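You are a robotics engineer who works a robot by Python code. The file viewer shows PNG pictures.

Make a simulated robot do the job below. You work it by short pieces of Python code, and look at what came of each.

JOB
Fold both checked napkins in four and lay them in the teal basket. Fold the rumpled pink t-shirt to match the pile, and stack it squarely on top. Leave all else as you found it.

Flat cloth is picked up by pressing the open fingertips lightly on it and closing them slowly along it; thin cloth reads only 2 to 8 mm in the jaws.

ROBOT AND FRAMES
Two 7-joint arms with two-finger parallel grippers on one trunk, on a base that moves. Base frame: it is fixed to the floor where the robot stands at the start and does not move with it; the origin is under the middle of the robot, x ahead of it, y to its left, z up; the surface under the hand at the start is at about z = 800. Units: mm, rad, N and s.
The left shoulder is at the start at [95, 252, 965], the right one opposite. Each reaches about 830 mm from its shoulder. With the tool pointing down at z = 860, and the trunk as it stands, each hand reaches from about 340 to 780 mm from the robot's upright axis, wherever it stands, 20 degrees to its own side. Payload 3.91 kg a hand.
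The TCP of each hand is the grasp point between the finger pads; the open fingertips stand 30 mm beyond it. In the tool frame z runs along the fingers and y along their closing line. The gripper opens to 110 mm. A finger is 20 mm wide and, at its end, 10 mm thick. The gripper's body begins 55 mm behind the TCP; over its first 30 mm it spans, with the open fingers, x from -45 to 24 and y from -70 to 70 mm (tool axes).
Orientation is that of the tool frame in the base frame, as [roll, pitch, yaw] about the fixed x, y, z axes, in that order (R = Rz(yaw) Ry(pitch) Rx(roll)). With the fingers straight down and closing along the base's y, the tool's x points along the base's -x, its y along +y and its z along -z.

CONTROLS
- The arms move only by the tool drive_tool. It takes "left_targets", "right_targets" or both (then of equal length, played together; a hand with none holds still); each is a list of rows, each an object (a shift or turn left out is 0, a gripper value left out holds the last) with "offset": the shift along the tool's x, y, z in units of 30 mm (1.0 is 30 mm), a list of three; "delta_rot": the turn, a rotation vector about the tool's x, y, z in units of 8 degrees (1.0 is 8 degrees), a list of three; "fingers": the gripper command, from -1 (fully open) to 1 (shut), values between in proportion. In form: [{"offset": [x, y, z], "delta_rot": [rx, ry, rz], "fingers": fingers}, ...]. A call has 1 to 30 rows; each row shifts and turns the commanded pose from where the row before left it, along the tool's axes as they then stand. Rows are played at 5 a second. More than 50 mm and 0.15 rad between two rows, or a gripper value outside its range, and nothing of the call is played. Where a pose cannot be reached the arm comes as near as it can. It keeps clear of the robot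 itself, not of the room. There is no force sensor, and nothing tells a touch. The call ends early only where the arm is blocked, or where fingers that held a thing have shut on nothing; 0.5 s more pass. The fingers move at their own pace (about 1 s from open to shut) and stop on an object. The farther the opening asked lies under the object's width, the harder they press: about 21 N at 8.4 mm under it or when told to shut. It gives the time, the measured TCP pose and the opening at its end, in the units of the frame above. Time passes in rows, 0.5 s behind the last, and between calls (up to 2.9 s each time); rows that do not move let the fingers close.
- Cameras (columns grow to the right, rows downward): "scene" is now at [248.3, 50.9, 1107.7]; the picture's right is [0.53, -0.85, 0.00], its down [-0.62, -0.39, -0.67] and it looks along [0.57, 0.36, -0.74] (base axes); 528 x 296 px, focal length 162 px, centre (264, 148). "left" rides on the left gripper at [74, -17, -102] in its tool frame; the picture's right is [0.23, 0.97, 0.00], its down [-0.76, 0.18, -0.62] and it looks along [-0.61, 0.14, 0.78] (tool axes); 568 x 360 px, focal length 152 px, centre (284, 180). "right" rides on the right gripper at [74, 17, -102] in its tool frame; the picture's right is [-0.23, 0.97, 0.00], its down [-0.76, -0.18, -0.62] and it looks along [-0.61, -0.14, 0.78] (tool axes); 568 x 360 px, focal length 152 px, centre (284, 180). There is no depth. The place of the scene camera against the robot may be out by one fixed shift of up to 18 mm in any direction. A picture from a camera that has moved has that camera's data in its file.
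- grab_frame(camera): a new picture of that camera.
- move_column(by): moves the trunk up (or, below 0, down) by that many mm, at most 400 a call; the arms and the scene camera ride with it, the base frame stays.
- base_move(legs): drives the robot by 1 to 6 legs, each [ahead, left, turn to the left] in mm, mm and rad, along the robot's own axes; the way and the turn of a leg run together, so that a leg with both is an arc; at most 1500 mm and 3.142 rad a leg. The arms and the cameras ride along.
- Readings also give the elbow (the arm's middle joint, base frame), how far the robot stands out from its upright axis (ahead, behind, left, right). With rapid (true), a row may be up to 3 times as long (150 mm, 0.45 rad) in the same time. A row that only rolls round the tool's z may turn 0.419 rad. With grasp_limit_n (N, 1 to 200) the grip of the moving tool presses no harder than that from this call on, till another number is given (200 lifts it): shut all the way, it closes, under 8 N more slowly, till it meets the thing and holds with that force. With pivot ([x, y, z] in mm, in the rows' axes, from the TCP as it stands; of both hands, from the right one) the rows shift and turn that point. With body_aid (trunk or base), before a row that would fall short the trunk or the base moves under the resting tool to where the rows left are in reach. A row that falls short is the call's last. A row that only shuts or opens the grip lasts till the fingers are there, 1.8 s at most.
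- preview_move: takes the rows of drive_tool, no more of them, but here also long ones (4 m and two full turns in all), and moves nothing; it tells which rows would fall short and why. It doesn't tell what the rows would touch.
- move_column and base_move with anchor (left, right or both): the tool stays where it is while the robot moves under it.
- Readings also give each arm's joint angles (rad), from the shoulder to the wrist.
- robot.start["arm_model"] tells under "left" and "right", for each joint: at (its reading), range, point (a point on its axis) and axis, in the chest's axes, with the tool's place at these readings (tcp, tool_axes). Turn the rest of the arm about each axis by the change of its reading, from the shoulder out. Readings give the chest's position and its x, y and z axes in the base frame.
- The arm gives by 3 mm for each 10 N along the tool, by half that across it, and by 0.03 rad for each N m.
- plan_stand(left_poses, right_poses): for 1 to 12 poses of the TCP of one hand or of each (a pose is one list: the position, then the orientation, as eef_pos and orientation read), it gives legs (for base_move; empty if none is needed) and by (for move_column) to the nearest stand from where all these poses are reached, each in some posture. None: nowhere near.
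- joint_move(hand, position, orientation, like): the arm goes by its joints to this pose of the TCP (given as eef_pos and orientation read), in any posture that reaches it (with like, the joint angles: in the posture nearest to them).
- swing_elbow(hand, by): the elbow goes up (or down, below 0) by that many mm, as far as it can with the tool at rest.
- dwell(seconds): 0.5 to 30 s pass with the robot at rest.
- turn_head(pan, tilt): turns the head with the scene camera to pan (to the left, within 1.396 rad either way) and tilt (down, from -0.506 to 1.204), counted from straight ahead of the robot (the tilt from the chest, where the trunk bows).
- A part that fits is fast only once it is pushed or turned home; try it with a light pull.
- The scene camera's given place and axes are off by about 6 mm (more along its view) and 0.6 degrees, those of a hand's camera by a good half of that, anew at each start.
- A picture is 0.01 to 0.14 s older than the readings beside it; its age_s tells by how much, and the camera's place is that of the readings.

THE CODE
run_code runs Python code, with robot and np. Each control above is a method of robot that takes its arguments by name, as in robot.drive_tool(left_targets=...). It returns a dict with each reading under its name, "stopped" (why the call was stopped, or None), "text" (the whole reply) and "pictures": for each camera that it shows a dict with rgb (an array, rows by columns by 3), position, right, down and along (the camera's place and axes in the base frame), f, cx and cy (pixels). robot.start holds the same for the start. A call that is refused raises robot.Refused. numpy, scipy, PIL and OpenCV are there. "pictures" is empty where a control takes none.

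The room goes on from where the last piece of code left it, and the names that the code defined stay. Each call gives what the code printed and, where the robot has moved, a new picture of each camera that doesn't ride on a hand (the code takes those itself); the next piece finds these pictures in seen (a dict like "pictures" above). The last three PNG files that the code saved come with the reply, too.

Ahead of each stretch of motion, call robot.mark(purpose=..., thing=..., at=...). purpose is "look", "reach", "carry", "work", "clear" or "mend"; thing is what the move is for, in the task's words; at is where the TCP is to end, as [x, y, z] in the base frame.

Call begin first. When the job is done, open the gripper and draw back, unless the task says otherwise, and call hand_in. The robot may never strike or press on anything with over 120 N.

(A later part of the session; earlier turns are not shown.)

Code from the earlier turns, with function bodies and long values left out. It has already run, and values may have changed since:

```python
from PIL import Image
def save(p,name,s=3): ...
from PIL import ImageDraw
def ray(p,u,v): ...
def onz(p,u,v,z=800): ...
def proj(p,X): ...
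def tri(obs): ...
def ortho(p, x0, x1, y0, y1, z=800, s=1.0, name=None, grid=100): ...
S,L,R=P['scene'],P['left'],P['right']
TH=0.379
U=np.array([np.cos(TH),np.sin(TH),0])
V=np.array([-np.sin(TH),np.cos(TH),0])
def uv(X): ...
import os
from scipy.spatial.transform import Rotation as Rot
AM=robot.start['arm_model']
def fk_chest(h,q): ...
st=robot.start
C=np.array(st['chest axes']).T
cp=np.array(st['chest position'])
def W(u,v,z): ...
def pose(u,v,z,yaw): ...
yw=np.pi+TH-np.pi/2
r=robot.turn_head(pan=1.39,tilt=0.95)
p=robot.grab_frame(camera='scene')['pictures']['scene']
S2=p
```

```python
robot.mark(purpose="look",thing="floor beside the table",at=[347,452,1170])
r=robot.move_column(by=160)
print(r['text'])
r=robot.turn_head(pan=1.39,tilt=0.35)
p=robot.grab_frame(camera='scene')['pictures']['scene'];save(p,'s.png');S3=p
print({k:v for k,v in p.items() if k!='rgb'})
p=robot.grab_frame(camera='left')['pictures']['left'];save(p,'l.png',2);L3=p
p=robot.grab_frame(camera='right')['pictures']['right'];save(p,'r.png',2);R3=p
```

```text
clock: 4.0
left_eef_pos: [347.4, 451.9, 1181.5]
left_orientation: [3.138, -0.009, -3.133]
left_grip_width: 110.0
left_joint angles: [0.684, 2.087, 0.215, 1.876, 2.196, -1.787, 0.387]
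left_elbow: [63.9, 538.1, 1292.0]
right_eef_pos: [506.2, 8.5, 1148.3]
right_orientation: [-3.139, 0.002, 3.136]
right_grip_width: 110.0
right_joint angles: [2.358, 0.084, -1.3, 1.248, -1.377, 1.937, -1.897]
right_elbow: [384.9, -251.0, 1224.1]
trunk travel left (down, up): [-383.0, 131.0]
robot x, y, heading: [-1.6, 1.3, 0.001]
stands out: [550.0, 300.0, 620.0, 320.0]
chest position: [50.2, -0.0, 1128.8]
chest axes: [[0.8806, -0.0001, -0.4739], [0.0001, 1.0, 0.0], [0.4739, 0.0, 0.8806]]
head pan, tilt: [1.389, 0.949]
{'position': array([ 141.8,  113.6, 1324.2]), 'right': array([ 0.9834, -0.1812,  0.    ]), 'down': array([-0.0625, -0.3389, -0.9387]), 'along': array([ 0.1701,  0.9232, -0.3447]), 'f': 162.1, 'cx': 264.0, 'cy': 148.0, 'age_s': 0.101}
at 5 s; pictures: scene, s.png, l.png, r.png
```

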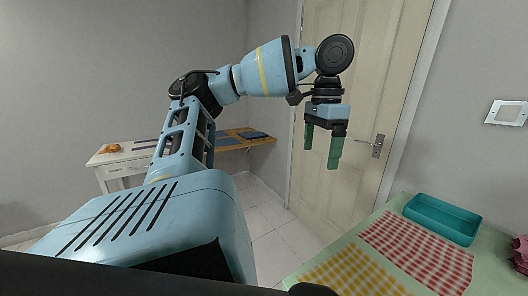

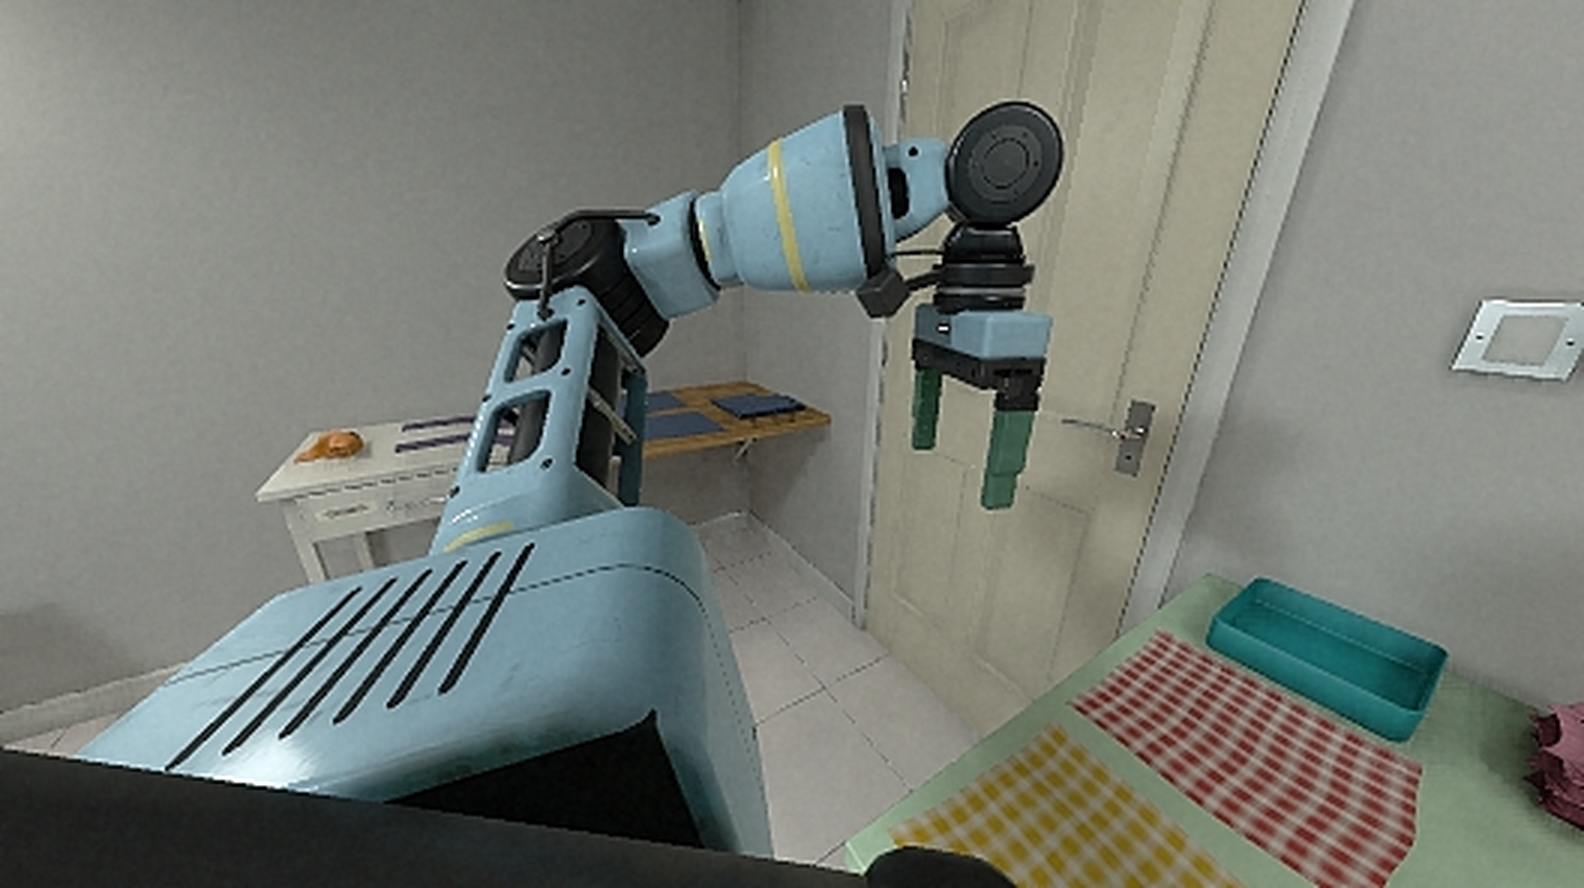

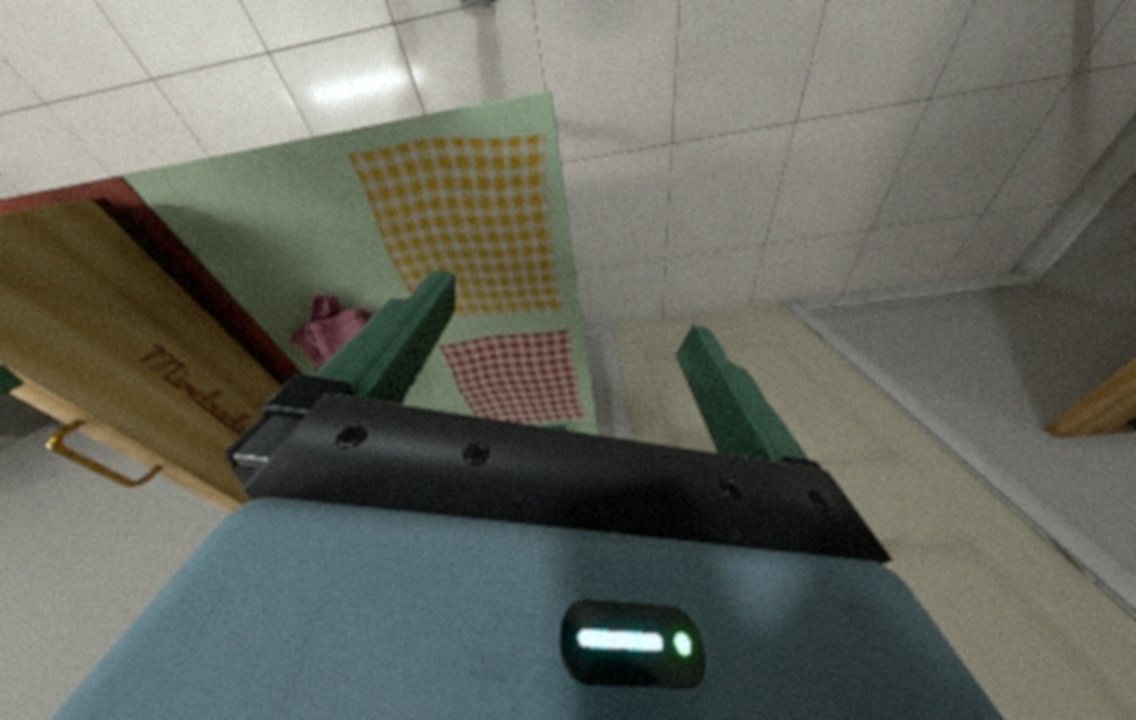

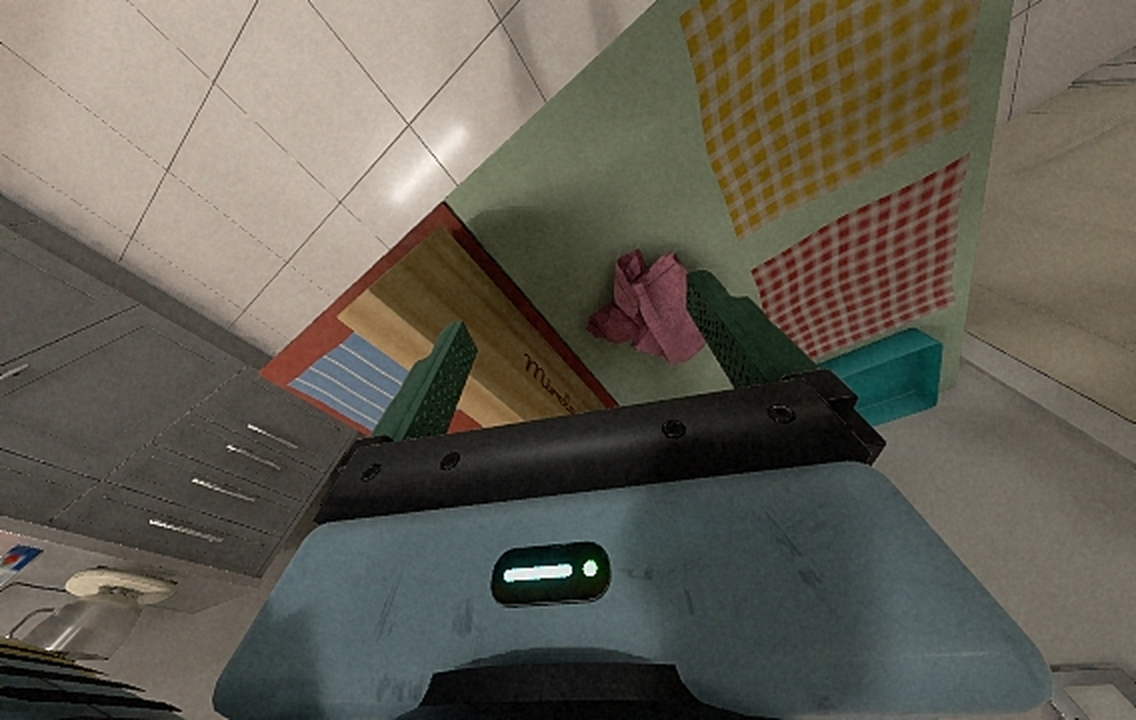

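```python
# task frame T: X = into the table from its long free edge, Y = towards the back wall
HT=TH-np.pi/2
RT=Rot.from_euler('z',HT).as_matrix(); OT=W(800,288,0)
def toT(X): return (np.asarray(X,float)-OT)@RT
def frT(X): return np.asarray(X,float)@RT.T+OT
def camT(p):
    q=dict(p);q['position']=toT(p['position'])
    for k in['right','down','along']:q[k]=np.array(p[k])@RT
    return q
R0=np.diag([-1.,1,-1])
def ori(yaw=0,tilt=0,side=0,spin=0):
    # degrees. yaw about vertical; tilt: fingers point ahead; side: fingers point left; spin about tool z (as yaw)
    return (Rot.from_euler('z',yaw,degrees=True)*Rot.from_euler('y',-tilt,degrees=True)*Rot.from_euler('x',side,degrees=True)*Rot.from_euler('z',spin,degrees=True)).as_matrix()@R0
ST={}
def upd(r):
    if 'left_eef_pos' in r: ST.update({k:v for k,v in r.items() if k!='pictures'})
    return r
def meas(h): return toT(ST[h+'_eef_pos']), RT.T@Rot.from_euler('xyz',ST[h+'_orientation']).as_matrix()
def baseT():
    x,y,a=ST['robot x, y, heading'];p=toT([x,y,0]);return np.array([p[0],p[1],a-HT])
CMD={}
def sync(hs=('left','right')):
    for h in hs:
        p,Rm=meas(h);CMD[h]=[p,Rm,CMD[h][2] if h in CMD else 110.]
def status():
    for h in['left','right']:
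        p,Rm=meas(h)
        print(h,'tcp',p.round(1),'cmd-meas',(CMD[h][0]-p).round(1),'dang %.3f'%Rot.from_matrix(CMD[h][1].T@Rm).magnitude(),'w',ST[h+'_grip_width'],'elb',toT(ST[h+'_elbow']).round(),'q',np.round(ST[h+'_joint angles'],2))
    b=baseT();print('base',b[:2].round(),'%.1f'%np.degrees(b[2]),'out',ST['stands out'],'chest',toT(ST['chest position']).round(),'t',ST['clock'])
def rows_of(h,tr,start=None):
    p,Rm,w=start or CMD[h];rows=[]
    for (p2,R2,w2) in tr:
        rows.append(dict(offset=[float(x) for x in Rm.T@(p2-p)/30],delta_rot=[float(x) for x in Rot.from_matrix(Rm.T@R2).as_rotvec()/np.radians(8)],fingers=float(np.clip(1-2*w2/110,-1,1))))
        p,Rm=p2,R2
    return rows
from scipy.interpolate import PchipInterpolator,CubicSpline
def traj(h,wps,ns,ease=True):
    """wps: list of (pos,R,w) (None keeps); ns: rows per leg"""
    K=[list(CMD[h])]
    for wp in wps:
        wp=list(wp)+[None]*(3-len(wp))
        K.append([np.array(wp[0],float) if wp[0] is not None else K[-1][0],wp[1] if wp[1] is not None else K[-1][1],wp[2] if wp[2] is not None else K[-1][2]])
    t=np.r_[0,np.cumsum(ns)].astype(float);Pp=np.array([k[0] for k in K])
    if ease and len(wps)>0:
        f=PchipInterpolator(np.r_[t[0]-1,t,t[-1]+1],np.vstack([Pp[0],Pp,Pp[-1]]))
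        lin=lambda s:np.array([np.interp(s,t,Pp[:,i]) for i in range(3)])
        pos=(lambda s:0.5*f(s)+0.5*lin(s))
    else: pos=lambda s:np.array([np.interp(s,t,Pp[:,i]) for i in range(3)])
    out=[]
    for s in range(1,int(t[-1])+1):
        i=np.searchsorted(t,s)-1;a=(s-t[i])/(t[i+1]-t[i])
        Rr=K[i][1]@Rot.from_rotvec(a*Rot.from_matrix(K[i][1].T@K[i+1][1]).as_rotvec()).as_matrix()
        out.append((pos(s),Rr,K[i][2]+(K[i+1][2]-K[i][2])*a))
    return out
def auto_ns(L,R,v=38,wv=0.13):
    ns=None
    for h,wps in(('left',L),('right',R)):
        if wps is None: continue
        p,Rm,_=CMD[h];n=[]
        for wp in wps:
            p2=p if wp[0] is None else np.array(wp[0],float);R2=Rm if len(wp)<2 or wp[1] is None else wp[1]
            n.append(int(max(1,np.ceil(np.linalg.norm(p2-p)/v),np.ceil(Rot.from_matrix(Rm.T@R2).magnitude()/wv))));p,Rm=p2,R2
        ns=n if ns is None else list(np.maximum(ns,n))
    return ns
def play(TL=None,TR=None,preview=False,**kw):
    n=len(TL or TR)
    if preview:
        k=max(1,int(np.ceil(n/30)));idx=list(range(n-1,-1,-k))[::-1]
        a={}
        if TL:a['left_targets']=rows_of('left',[TL[i] for i in idx])
        if TR:a['right_targets']=rows_of('right',[TR[i] for i in idx])
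        r=robot.preview_move(**a);print('PREVIEW',r['text']);return r
    for i in range(0,n,30):
        a={}
        if TL:a['left_targets']=rows_of('left',TL[i:i+30])
        if TR:a['right_targets']=rows_of('right',TR[i:i+30])
        r=upd(robot.drive_tool(**a,**kw))
        if TL:CMD['left']=list(TL[i:i+30][-1])
        if TR:CMD['right']=list(TR[i:i+30][-1])
        if r['stopped']:
            print('STOPPED',r['stopped']);status();sync();raise RuntimeError('stopped')
    return r
def go(L=None,R=None,ns=None,v=38,preview=False,ease=True,**kw):
    ns=ns or auto_ns(L,R,v)
    return play(traj('left',L,ns,ease) if L else None,traj('right',R,ns,ease) if R else None,preview,**kw)
def mark(purpose,thing,at): robot.mark(purpose=purpose,thing=thing,at=[float(x) for x in frT(at)])
def grab(c): return camT(robot.grab_frame(camera=c)['pictures'][c])
upd(r);sync();status()
s3=camT(S3);l3=camT(L3)
print('white table',onz(s3,258/3,497/3,780).round(),'shelf',onz(s3,832/3,420/3,800).round())
print('thing on floor',onz(l3,478/2,3/2,0).round(), onz(L3,478/2,3/2,0).round())
print('handle',tri([(camT(S),607/3,5/3),(s3,1137/3,434/3)]))
def rb(x,y,z):
    b=baseT();c,s=np.cos(b[2]),np.sin(b[2]);return np.array([b[0]+c*x-s*y,b[1]+s*x+c*y,z])
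hd=np.degrees(baseT()[2])
r=go([(rb(440,200,1080),ori(hd))],[(rb(440,-200,1080),ori(hd))],preview=True);print(r)
```

```text
left tcp [  -3.6 -310.5 1182.5] cmd-meas [0. 0. 0.] dang 0.000 w 110.0 elb [-188. -542. 1292.] q [ 0.69  2.09  0.22  1.88  2.2  -1.79  0.39]
right tcp [ 467.1 -327.2 1149. ] cmd-meas [0. 0. 0.] dang 0.000 w 110.0 elb [ 664. -535. 1224.] q [ 2.36  0.08 -1.3   1.25 -1.38  1.94 -1.9 ]
base [ 286. -801.] 68.3 out [550.0, 300.0, 620.0, 320.0] chest [ 306. -754. 1129.] t 5.4
white table [-1405. -1174.   780.] shelf [-1110.   390.   800.]
thing on floor [ 192. -676.    0.] [ 80. 135.   0.]
handle (array([-190.60607001,  494.76418248,  996.39757775]), [array([-0.7,  0.6]), array([ 0.8, -0.2])])
PREVIEW every row is in reach
{'stopped': None, 'text': 'every row is in reach', 'every row is in reach': '', 'pictures': {}}
at 5 s; pictures: scene
```

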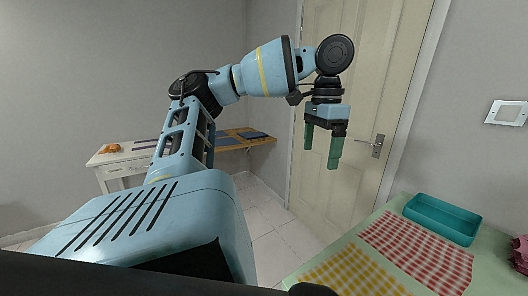

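```python
mark("reach","yellow napkin",[0,-100,1100])
go([(rb(420,250,1100),ori(hd))])
r=upd(robot.turn_head(pan=0.0,tilt=1.1))
status()
r=upd(robot.base_move(legs=[[-143,359,0],[0,644,-1.192]]));print(r['stopped'])
sync();status()
s=grab('scene');l=grab('left');rr=grab('right');save(s,'s.png');save(l,'l.png',2);save(rr,'r.png',2)
```

```text
left tcp [ 209.1 -318.6 1101.3] cmd-meas [-0.3  0.1 -1.3] dang 0.003 w 110.0 elb [ -74. -438. 1332.] q [ 0.01  2.37  0.76  2.03  2.24 -1.37  0.87]
right tcp [ 467.  -327.3 1149.2] cmd-meas [ 0.1  0.1 -0.2] dang 0.000 w 110.0 elb [ 663. -535. 1224.] q [ 2.36  0.08 -1.3   1.24 -1.38  1.94 -1.9 ]
base [ 286. -801.] 68.3 out [550.0, 300.0, 550.0, 320.0] chest [ 307. -753. 1128.] t 9.0
None
left tcp [ -12.9  -44.1 1100.5] cmd-meas [0. 0. 0.] dang 0.000 w 110.0 elb [-222.  180. 1332.] q [ 0.01  2.37  0.76  2.03  2.24 -1.37  0.87]
right tcp [  67.3 -289.7 1149.1] cmd-meas [0. 0. 0.] dang 0.000 w 110.0 elb [ -61. -546. 1224.] q [ 2.36  0.08 -1.3   1.24 -1.38  1.94 -1.9 ]
base [-440. -285.] -1.7 out [550.0, 300.0, 550.0, 320.0] chest [-388. -285. 1128.] t 18.5
at 18 s; pictures: scene, s.png, l.png, r.png
```

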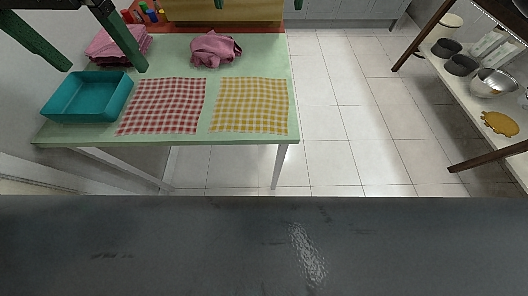

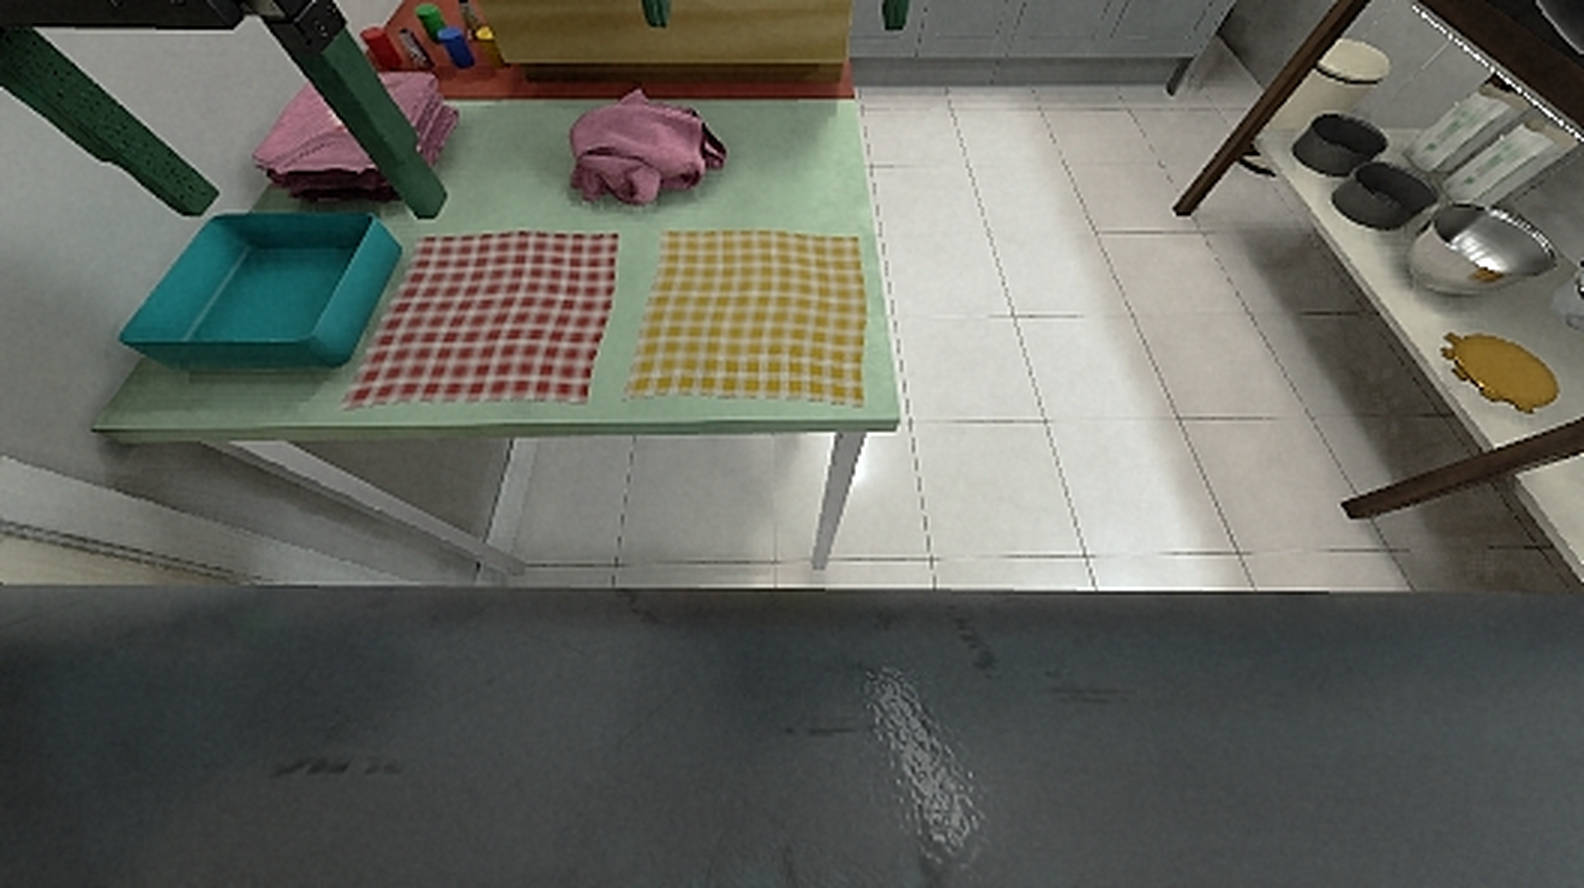

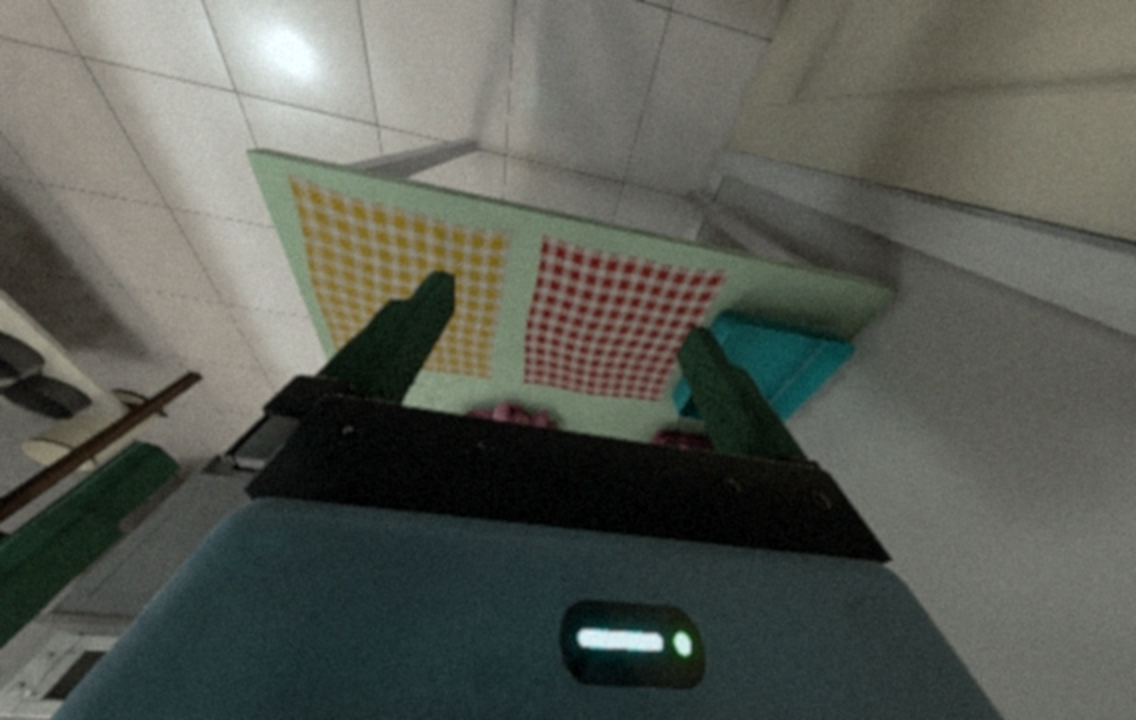

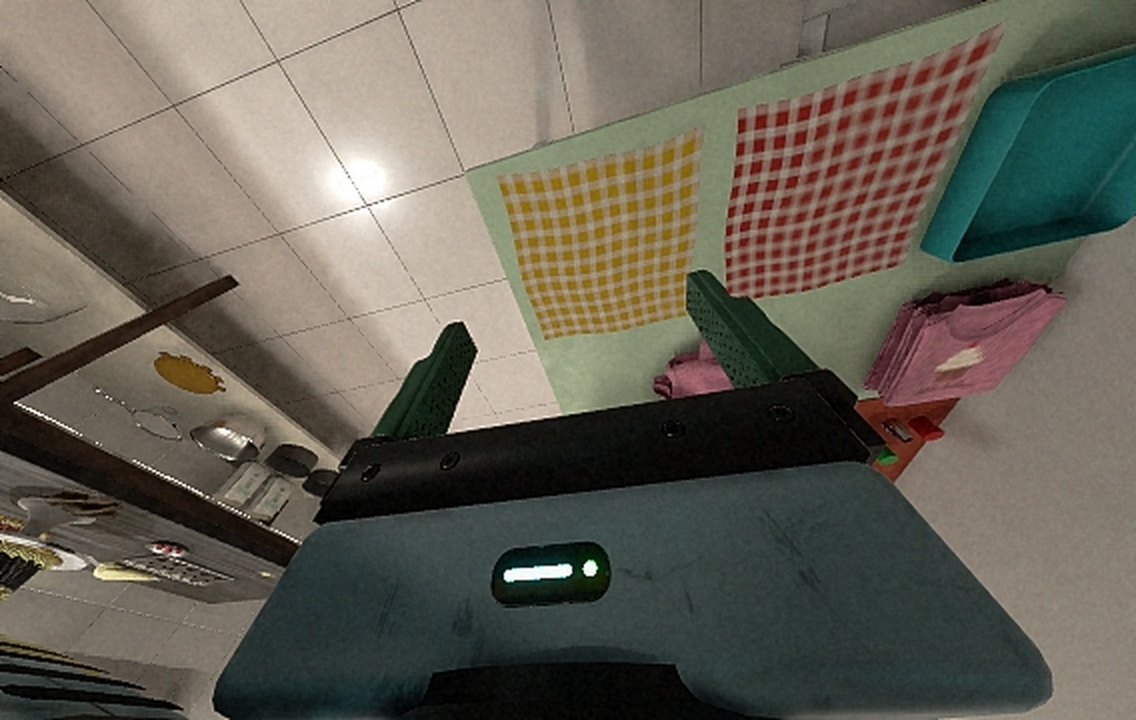

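```python
ortho(s,-100,700,-500,500,798,1.4,'o1.png');ortho(rr,-100,700,-500,500,798,1.4,'o2.png')
print('legs',onz(s,819/3,570/3,0).round(),onz(s,522/3,572/3,0).round(),'skirt',onz(s,505/3,575/3,0).round(),onz(s,530/3,440/3,0).round())
print('trolley',onz(s,1345/3,512/3,0).round(),onz(s,1182/3,212/3,0).round())
print('pile',tri([(s,254/3,157/3),(rr,1063/2,300/2)]))
Image.fromarray(rr['rgb'][125:225,420:545].astype(np.uint8)).resize((125*10,100*10),Image.BICUBIC).rotate(180).save('z.png')
S4,L4,R4=s,l,rr
```

```text
legs [  33. -366.    0.] [ 49. 389.   0.] skirt [ 42. 430.   0.] [429. 451.   0.]
trolley [  149. -1790.     0.] [ 1348. -1822.     0.]
pile (array([369.2442079 , 358.30938177, 866.51426692]), [array([3. , 1.4]), array([5.1, 0.4])])
at 18 s; pictures: o1.png, o2.png, z.png
```

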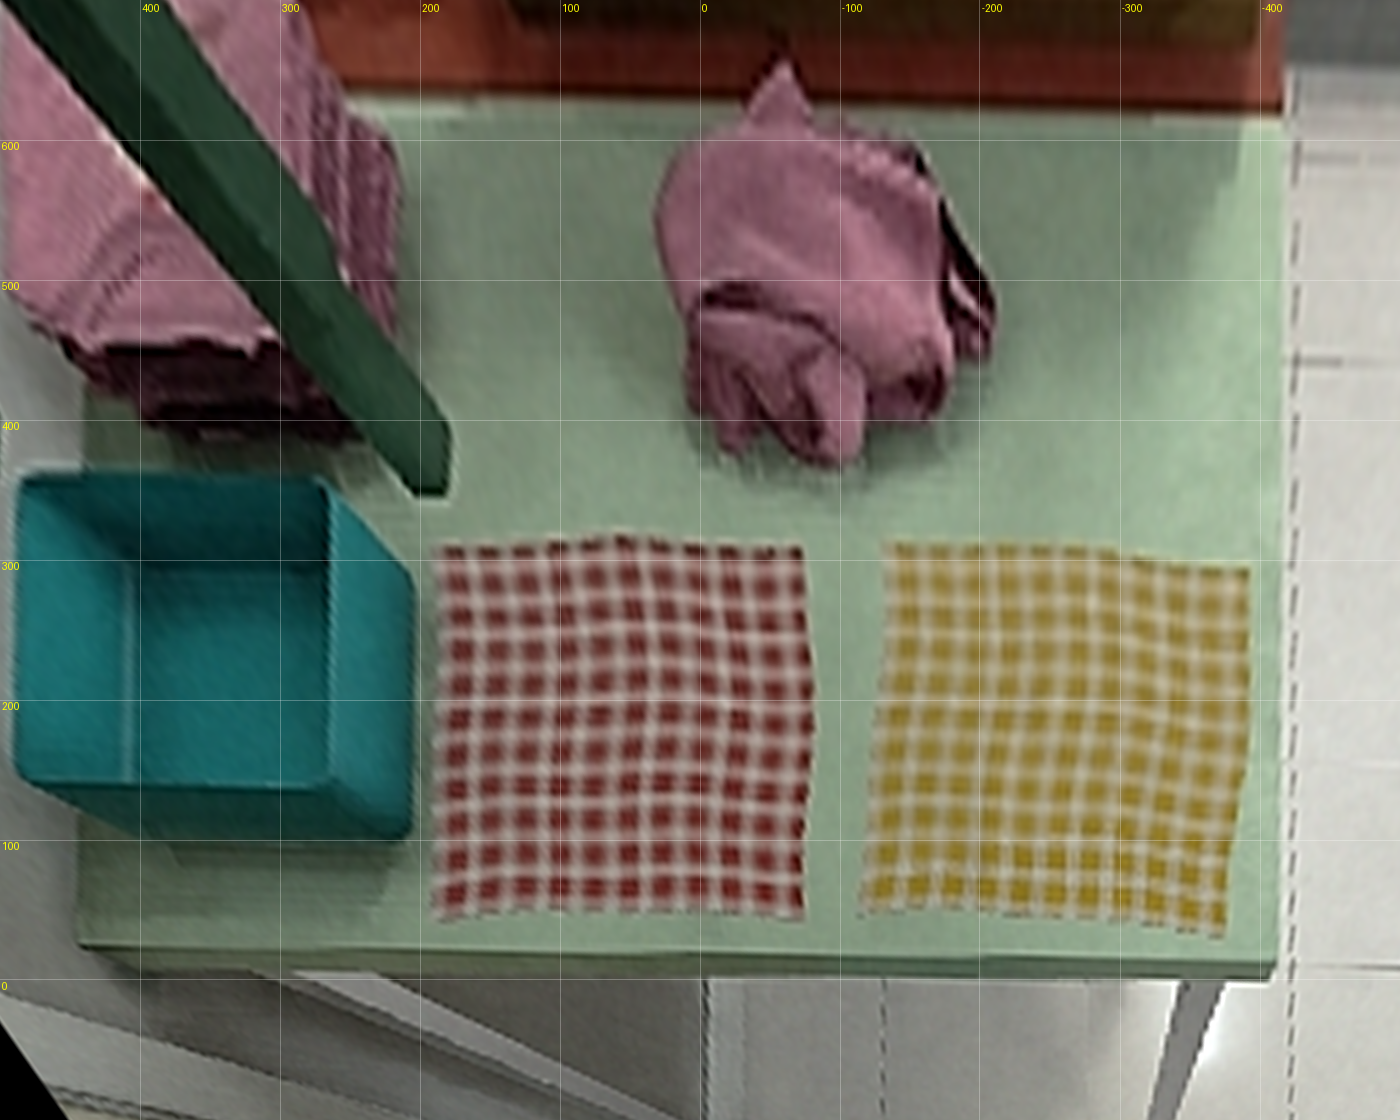

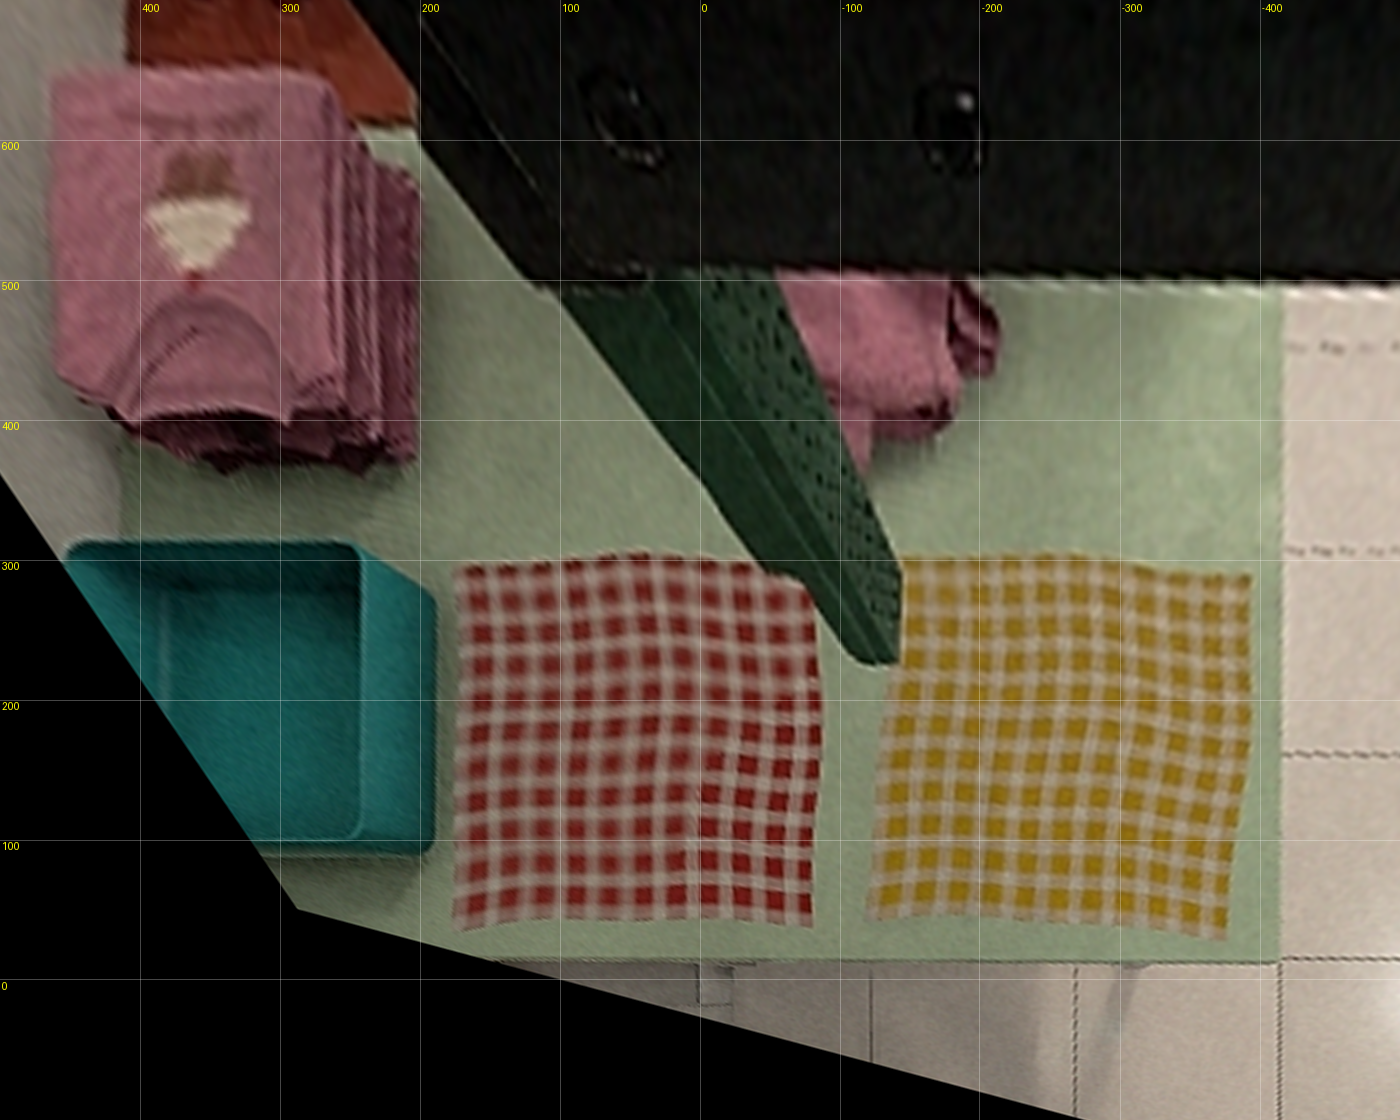

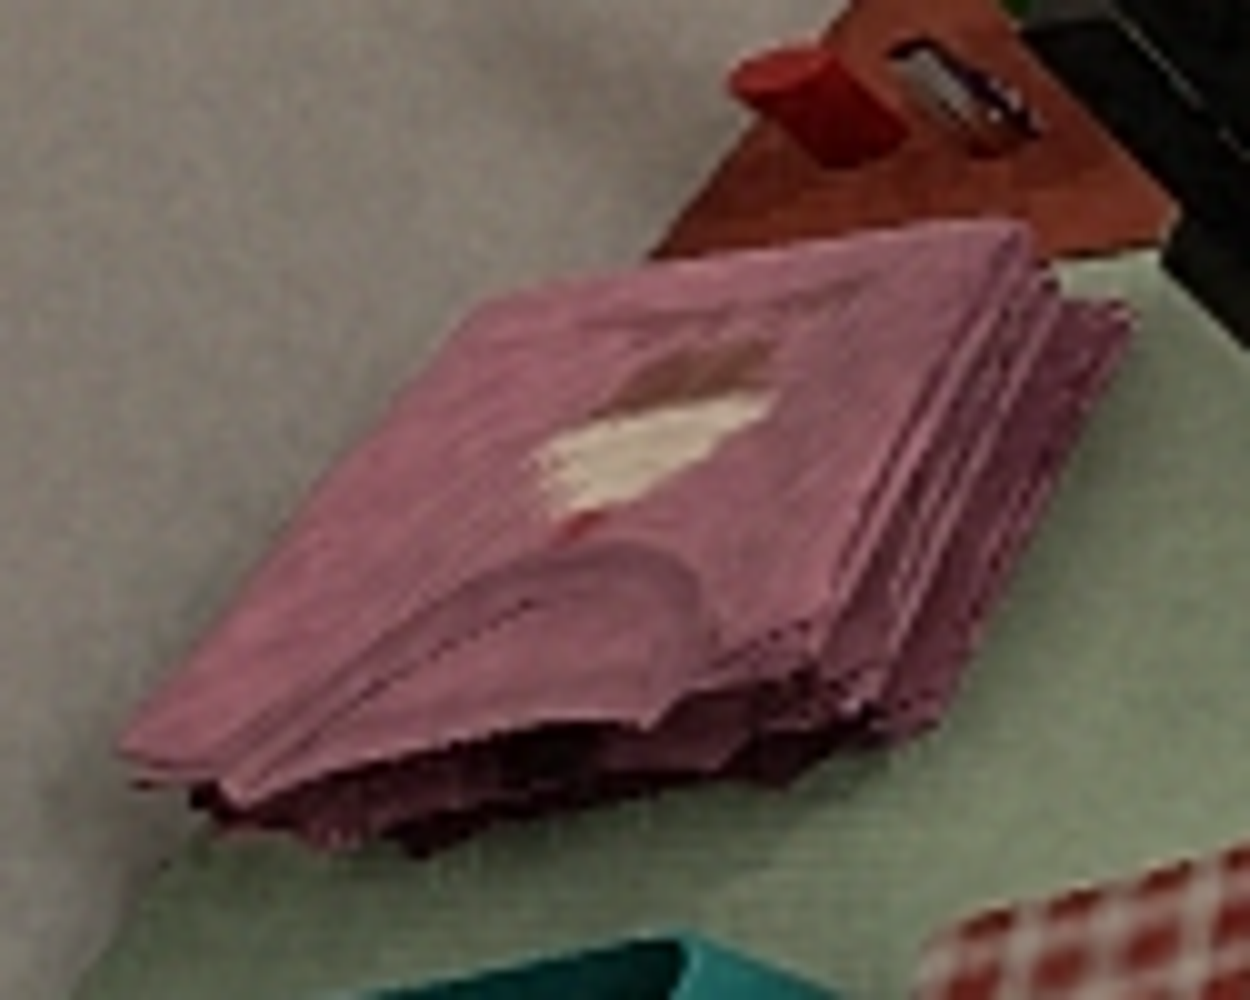

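```python
views={'S':camT(S),'L':camT(L),'R':camT(R),'S2':camT(S2),'S3':camT(S3),'L3':camT(L3),'R3':camT(R3),'S4':S4,'L4':L4,'R4':R4}
corn=np.array([[44,-116],[28,-376],[290,-394],[304,-136],[36,178],[38,-80],[295,-76],[297,176],[12,-414],[608,-414]],float)
tiles=[]
for n,p in views.items():
    row=[]
    for c in corn:
        I=ortho(p,c[0]-30,c[0]+30,c[1]-30,c[1]+30,798,2.5,grid=0);D=ImageDraw.Draw(I,'RGBA')
        for k in range(-2,3):
            a=120 if k==0 else 40
            D.line([(75+25*k,0),(75+25*k,150)],fill=(0,0,255,a));D.line([(0,75+25*k),(150,75+25*k)],fill=(0,0,255,a))
        D.text((2,2),n,fill=(255,255,255));D.rectangle([0,0,149,149],outline=(0,0,0));row.append(np.array(I))
    tiles.append(np.hstack(row))
Image.fromarray(np.vstack(tiles)).save('t.png')
```

```text
at 18 s; pictures: t.png
```

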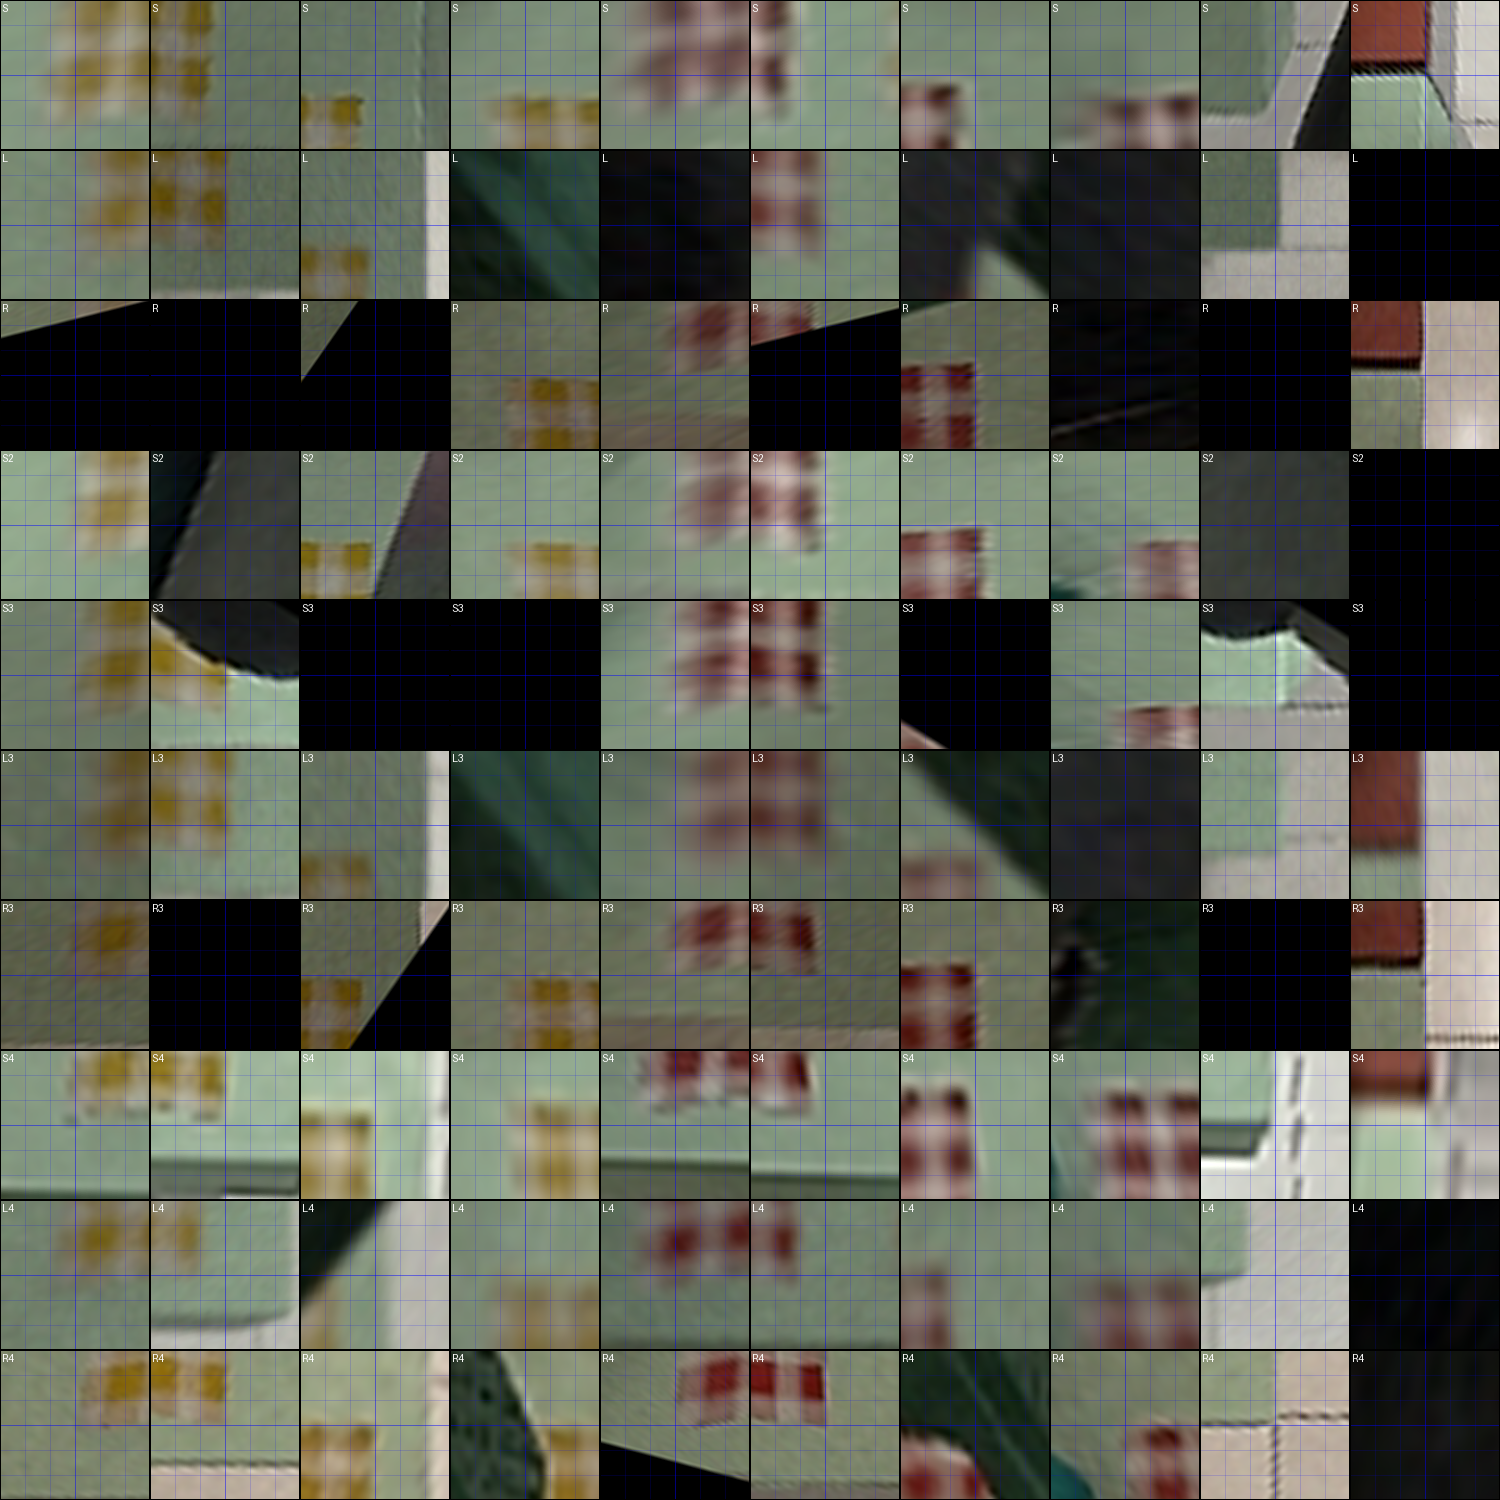

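```python
obsT={0:dict(S=(92,76),L=(115,63),S2=(110,60),S3=(118,68),L3=(120,75),R3=(110,35),S4=(105,22),L4=(92,38),R4=(120,30)),
1:dict(S=(46,80),L=(62,60),L3=(65,62),S4=(60,28),L4=(37,37),R4=(62,30)),
2:dict(S=(62,97),L=(67,98),S2=(71,92),L3=(72,105),R3=(62,79),S4=(70,62),R4=(72,75)),
3:dict(S=(80,97),R=(98,80),S2=(100,94),R3=(100,79),S4=(98,52),L4=(85,78),R4=(120,78)),
4:dict(S=(78,68),R=(108,28),S2=(115,55),S3=(110,68),R3=(110,22),S4=(82,12),L4=(80,42),R4=(118,27)),
5:dict(S=(22,72),L=(58,63),S2=(53,60),S3=(55,68),L3=(58,76),R3=(52,32),S4=(47,20),L4=(37,40),R4=(62,30)),
6:dict(S=(60,86),R=(74,63),S2=(83,78),L3=(82,108),R3=(74,64),S4=(69,39),L4=(50,68)),
7:dict(S=(80,97),S2=(115,91),S3=(103,107),S4=(76,43),L4=(68,80),R4=(114,76)),
8:dict(S=(68,113),L=(80,97),S3=(83,105),L3=(80,103),S4=(68,72),L4=(45,75),R4=(77,72)),
9:dict(S=(76,74),R=(72,71),L3=(70,103),R3=(73,68),S4=(80,50))}
OBS=[]
for k,d in obsT.items():
    for n,(a,b) in d.items():
        X=np.array([corn[k][0]+30-b/2.5,corn[k][1]+30-a/2.5,798]);OBS.append((k,n,proj(views[n],X)[0]))
from scipy.optimize import least_squares
def corr(p,dp,dr,dw=np.zeros(3)):
    M=np.array([p['right'],p['down'],p['along']]).T
    q=dict(p);M2=M@Rot.from_rotvec(dr).as_matrix()
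    q['position']=p['position']+M@dp+dw;q['right'],q['down'],q['along']=M2.T;return q
vn=list(views)
def unpack(x):
    cams={c:(x[i*6:i*6+3],x[i*6+3:i*6+6]/1000) for i,c in enumerate('SLR')}
    sh=x[18:21];z=x[21];od=x[22:25];pts=x[25:45].reshape(10,2);pv=x[45:].reshape(len(vn),6)
    out={}
    for i,n in enumerate(vn):
        hd=np.radians(-1.7 if n.endswith('4') else 68.3)
        dw=pv[i,:3]+(Rot.from_euler('z',hd).apply(sh) if n[0]=='S' else 0)
        q=corr(views[n],cams[n[0]][0],cams[n[0]][1]+pv[i,3:]/1000,dw)
        if not n.endswith('4'):
            Q=Rot.from_euler('z',od[2]/1000).as_matrix()
            q['position']=Q@q['position']+[od[0],od[1],0]
            for k in['right','down','along']:q[k]=Q@q[k]
        out[n]=q
    return cams,sh,z,od,pts,pv,out
def res(x):
    cams,sh,z,od,pts,pv,vs=unpack(x);r=[]
    for k,n,u in OBS:r+=list((proj(vs[n],[*pts[k],z+(2 if k<8 else 0)])[0]-u)/0.45)
    r+=list(x[0:3]/[3,3,6])+list(x[3:6]/7)+list(x[6:9]/2.5)+list(x[9:12]/4)+list(x[12:15]/2.5)+list(x[15:18]/4)+list(sh/8)+list(od/[15,15,15])
    for i,n in enumerate(vn): r+=list(pv[i,:3]/(0.7 if n[0]=='S' else 2))+list(pv[i,3:]/(1.5 if n[0]=='S' else 4))
    return np.array(r)
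x0=np.r_[np.zeros(21),798,0,0,0,corn.ravel(),np.zeros(6*len(vn))]
sol=least_squares(res,x0);cams,sh,z,od,pts,pv,vs=unpack(sol.x)
sd=np.sqrt(np.diag(np.linalg.inv(sol.jac.T@sol.jac)))
print(cams,'shift',sh,'z',z,sd[21],'odo',od,sd[22:25]);print(pts.round(1));print(pv.round(1));print('rms',np.sqrt(np.mean(sol.fun[:2*len(OBS)]**2))*0.45)
```

```text
{'S': (array([ 0.36260206,  1.19148929, -3.17568116]), array([ 0.0023523 ,  0.00483958, -0.00770408])), 'L': (array([-1.9265065 ,  0.92959774,  1.53171312]), array([-0.00139083, -0.00689848,  0.00047119])), 'R': (array([ 0.45804446, -1.1596971 , -2.70877383]), array([-0.00168103,  0.00478774, -0.00184051]))} shift [ 2.34802626  2.00029541 -7.81513137] z 796.4266751681295 3.132041947043898 odo [ 8.22619981  0.8844458  -1.65375023] [3.31957664 3.22902257 2.50060189]
[[  60.8 -130.5]
 [  45.4 -368.5]
 [ 292.2 -390.3]
 [ 305.2 -146.4]
 [  53.5  166.7]
 [  55.2  -71. ]
 [ 301.6  -75.5]
 [ 297.9  168.4]
 [  14.1 -412.6]
 [ 616.5 -413.4]]
[[ 0.1  0.1 -0.2  0.3  0.3 -0.1]
 [-0.5  0.5 -0.2 -0.1 -0.9  0.6]
 [-0.6 -0.4  0.   0.5  1.1 -2. ]
 [-0.1  0.1 -0.   0.4  0.4 -0.3]
 [ 0.  -0.1 -0.1 -0.4 -0.1  0.3]
 [ 0.6  0.4 -0.  -2.2 -2.2  0.8]
 [-0.2 -0.9  0.3 -0.2  2.9 -0.8]
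 [-0.1  0.1  0.2 -0.1 -0.4 -0.3]
 [ 0.4 -1.2 -0.2  0.9 -3.8 -0.8]
 [-0.   0.4  0.6 -2.   0.8  1. ]]
rms 0.2307291191709761
at 18 s; pictures: none, as the robot has not moved
```

```python
ZT=796.5
CAL={'scene':cams['S'],'left':cams['L'],'right':cams['R']};SH=sh.copy()
def fix(p,c):
    dw=Rot.from_euler('z',baseT()[2]).apply(SH) if c=='scene' else np.zeros(3)
    return corr(p,CAL[c][0],CAL[c][1],dw)
def grab(c): return fix(camT(robot.grab_frame(camera=c)['pictures'][c]),c)
def chestT(): return toT(ST['chest position']),RT.T@np.array(ST['chest axes']).T
def chest_at(X,Y,hdeg):
    cp,C=chestT();b=baseT();Q=Rot.from_euler('z',np.radians(hdeg)-b[2]).as_matrix()
    return Q@(cp-[b[0],b[1],0])+[X,Y,0],Q@C
def ik(h,p,Rm,q0,chest=None,elb=None,we=0.05):
    cp,C=chest or chestT();rng=np.array(AM[h]['range']);pc=C.T@(np.array(p)-cp);Rc=C.T@Rm;q0=np.clip(q0,rng[:,0]+.02,rng[:,1]-.02)
    def f(q):
        a,b,pts,_=fk_chest(h,q)
        r=[a-pc,200*Rot.from_matrix(b@Rc.T).as_rotvec(),1.0*(q-q0)]
        if elb is not None:r.append(we*(C@pts[3]+cp-elb))
        return np.concatenate(r)
    s=least_squares(f,q0,bounds=(rng[:,0]+.01,rng[:,1]-.01));a,b,pts,_=fk_chest(h,s.x)
    return s.x,np.linalg.norm(s.fun[:6]),C@pts[3]+cp
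def wpose(p,Rm): return [float(x) for x in frT(p)]+[float(x) for x in Rot.from_matrix(RT@Rm).as_euler('xyz')]
z=ZT+30
Lp=[([285,-145,z],ori(0,0,0,-90)),([60,-130,z+10],ori(0,30,0,-90)),([283,168,z],ori(0,0,0,-90)),([55,168,z+10],ori(0,30,0,-90)),([265,295,z+110],ori(0,0,0,90))]
Rp=[([275,-375,z],ori(0,0,0,90)),([45,-362,z+10],ori(0,30,0,90)),([285,-62,z],ori(0,0,0,90)),([55,-64,z+10],ori(0,30,0,90))]
print(robot.plan_stand(left_poses=[wpose(*a) for a in Lp],right_poses=[wpose(*a) for a in Rp])['text'])
ch=chest_at(-300,-170,5)
for h,ps in(('left',Lp),('right',Rp)):
    for p,Rm in ps:
        q,e,el=ik(h,p,Rm,[0.9,1.5,0,1.5,1.8,-1.6,0],ch);print(h,p,q.round(2),round(e,1),el.round())
```

```text
legs: [[225.0, 225.0, 0.0]]
by: 100.0
left [285, -145, 826.5] [ 1.66 -0.08 -1.14  0.96  0.97 -1.68 -0.75] 0.0 [ 58.  63. 999.]
left [60, -130, 836.5] [ 1.34  0.24 -1.42  2.25  0.4  -1.99 -0.05] 0.0 [ -8. 161. 903.]
left [283, 168, 826.5] [ 1.53  0.57 -0.93  1.27  1.04 -1.72 -1.15] 0.0 [ -7. 270. 984.]
left [55, 168, 836.5] [ 0.64  1.26 -0.54  2.5   0.65 -1.3  -0.57] 2.6 [-239.  403. 1007.]
left [265, 295, 936.5] [ 1.58  0.69 -0.59  1.23  0.95 -2.    1.7 ] 0.0 [ -23.  307. 1015.]
right [275, -375, 826.5] [ 1.42  0.64 -0.9   1.57  1.05 -1.79 -0.78] 0.0 [  43. -571.  964.]
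right [45, -362, 836.5] [ 0.91  0.79 -0.91  2.5   0.43 -1.91 -0.31] 48.9 [ -71. -621.  895.]
right [285, -62, 826.5] [ 1.69 -0.19 -1.12  0.78  0.94 -1.64 -0.62] 0.0 [  86. -298. 1012.]
right [55, -64, 836.5] [ 1.51 -0.04 -1.56  1.97  0.55 -2.    0.28] 0.0 [  69. -347.  944.]
at 18 s; pictures: scene
```

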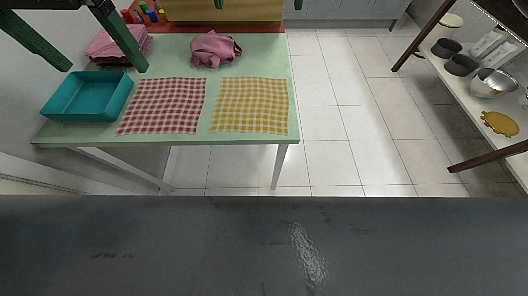

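```python
def base_to(X,Y,hdeg,**kw):
    b=baseT();th=np.radians(hdeg)-b[2];d=Rot.from_euler('z',-b[2]).apply([X-b[0],Y-b[1],0])[:2]
    if abs(th)>1e-4:
        A=np.array([[np.sin(th),-(1-np.cos(th))],[1-np.cos(th),np.sin(th)]])/th;d=np.linalg.solve(A,d)
    r=upd(robot.base_move(legs=[[float(d[0]),float(d[1]),float(th)]],**kw));print('base stop:',r['stopped']);sync();return r
mark("reach","yellow napkin",[275,-375,930])
base_to(-350,-220,0)
robot.turn_head(pan=0.0,tilt=0.95)
pr=np.array([255,-375,930.]);Rr=ori(0,0,0,90)
q,e,el=ik('right',pr,Rr,[1.2,1.2,-0.3,1.4,1.7,-1.6,-0.8]);print(q,e,el)
wp=wpose(pr,Rr)
try:
    r=upd(robot.joint_move(hand='right',position=wp[:3],orientation=wp[3:],like=[float(x) for x in q]));print(r['stopped']);sync()
except robot.Refused as ex: print('refused',ex)
status()
```

```text
base stop: None
[ 1.733702    0.34952657 -0.98467956  1.30509179  1.12277078 -1.91221983
 -0.78931531] 0.007677306292100146 [  27.38053191 -562.81671703 1029.3527055 ]
None
left tcp [  70.9   31.6 1100.7] cmd-meas [0. 0. 0.] dang 0.000 w 110.0 elb [-144.  251. 1332.] q [ 0.01  2.37  0.76  2.03  2.24 -1.37  0.87]
right tcp [ 254.9 -375.2  929.9] cmd-meas [0. 0. 0.] dang 0.000 w 110.0 elb [  28. -564. 1029.] q [ 1.73  0.35 -0.98  1.32  1.12 -1.91 -0.78]
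base [-351. -219.] -0.0 out [670.0, 300.0, 550.0, 420.0] chest [-298. -219. 1128.] t 27.6
at 28 s; pictures: scene
```

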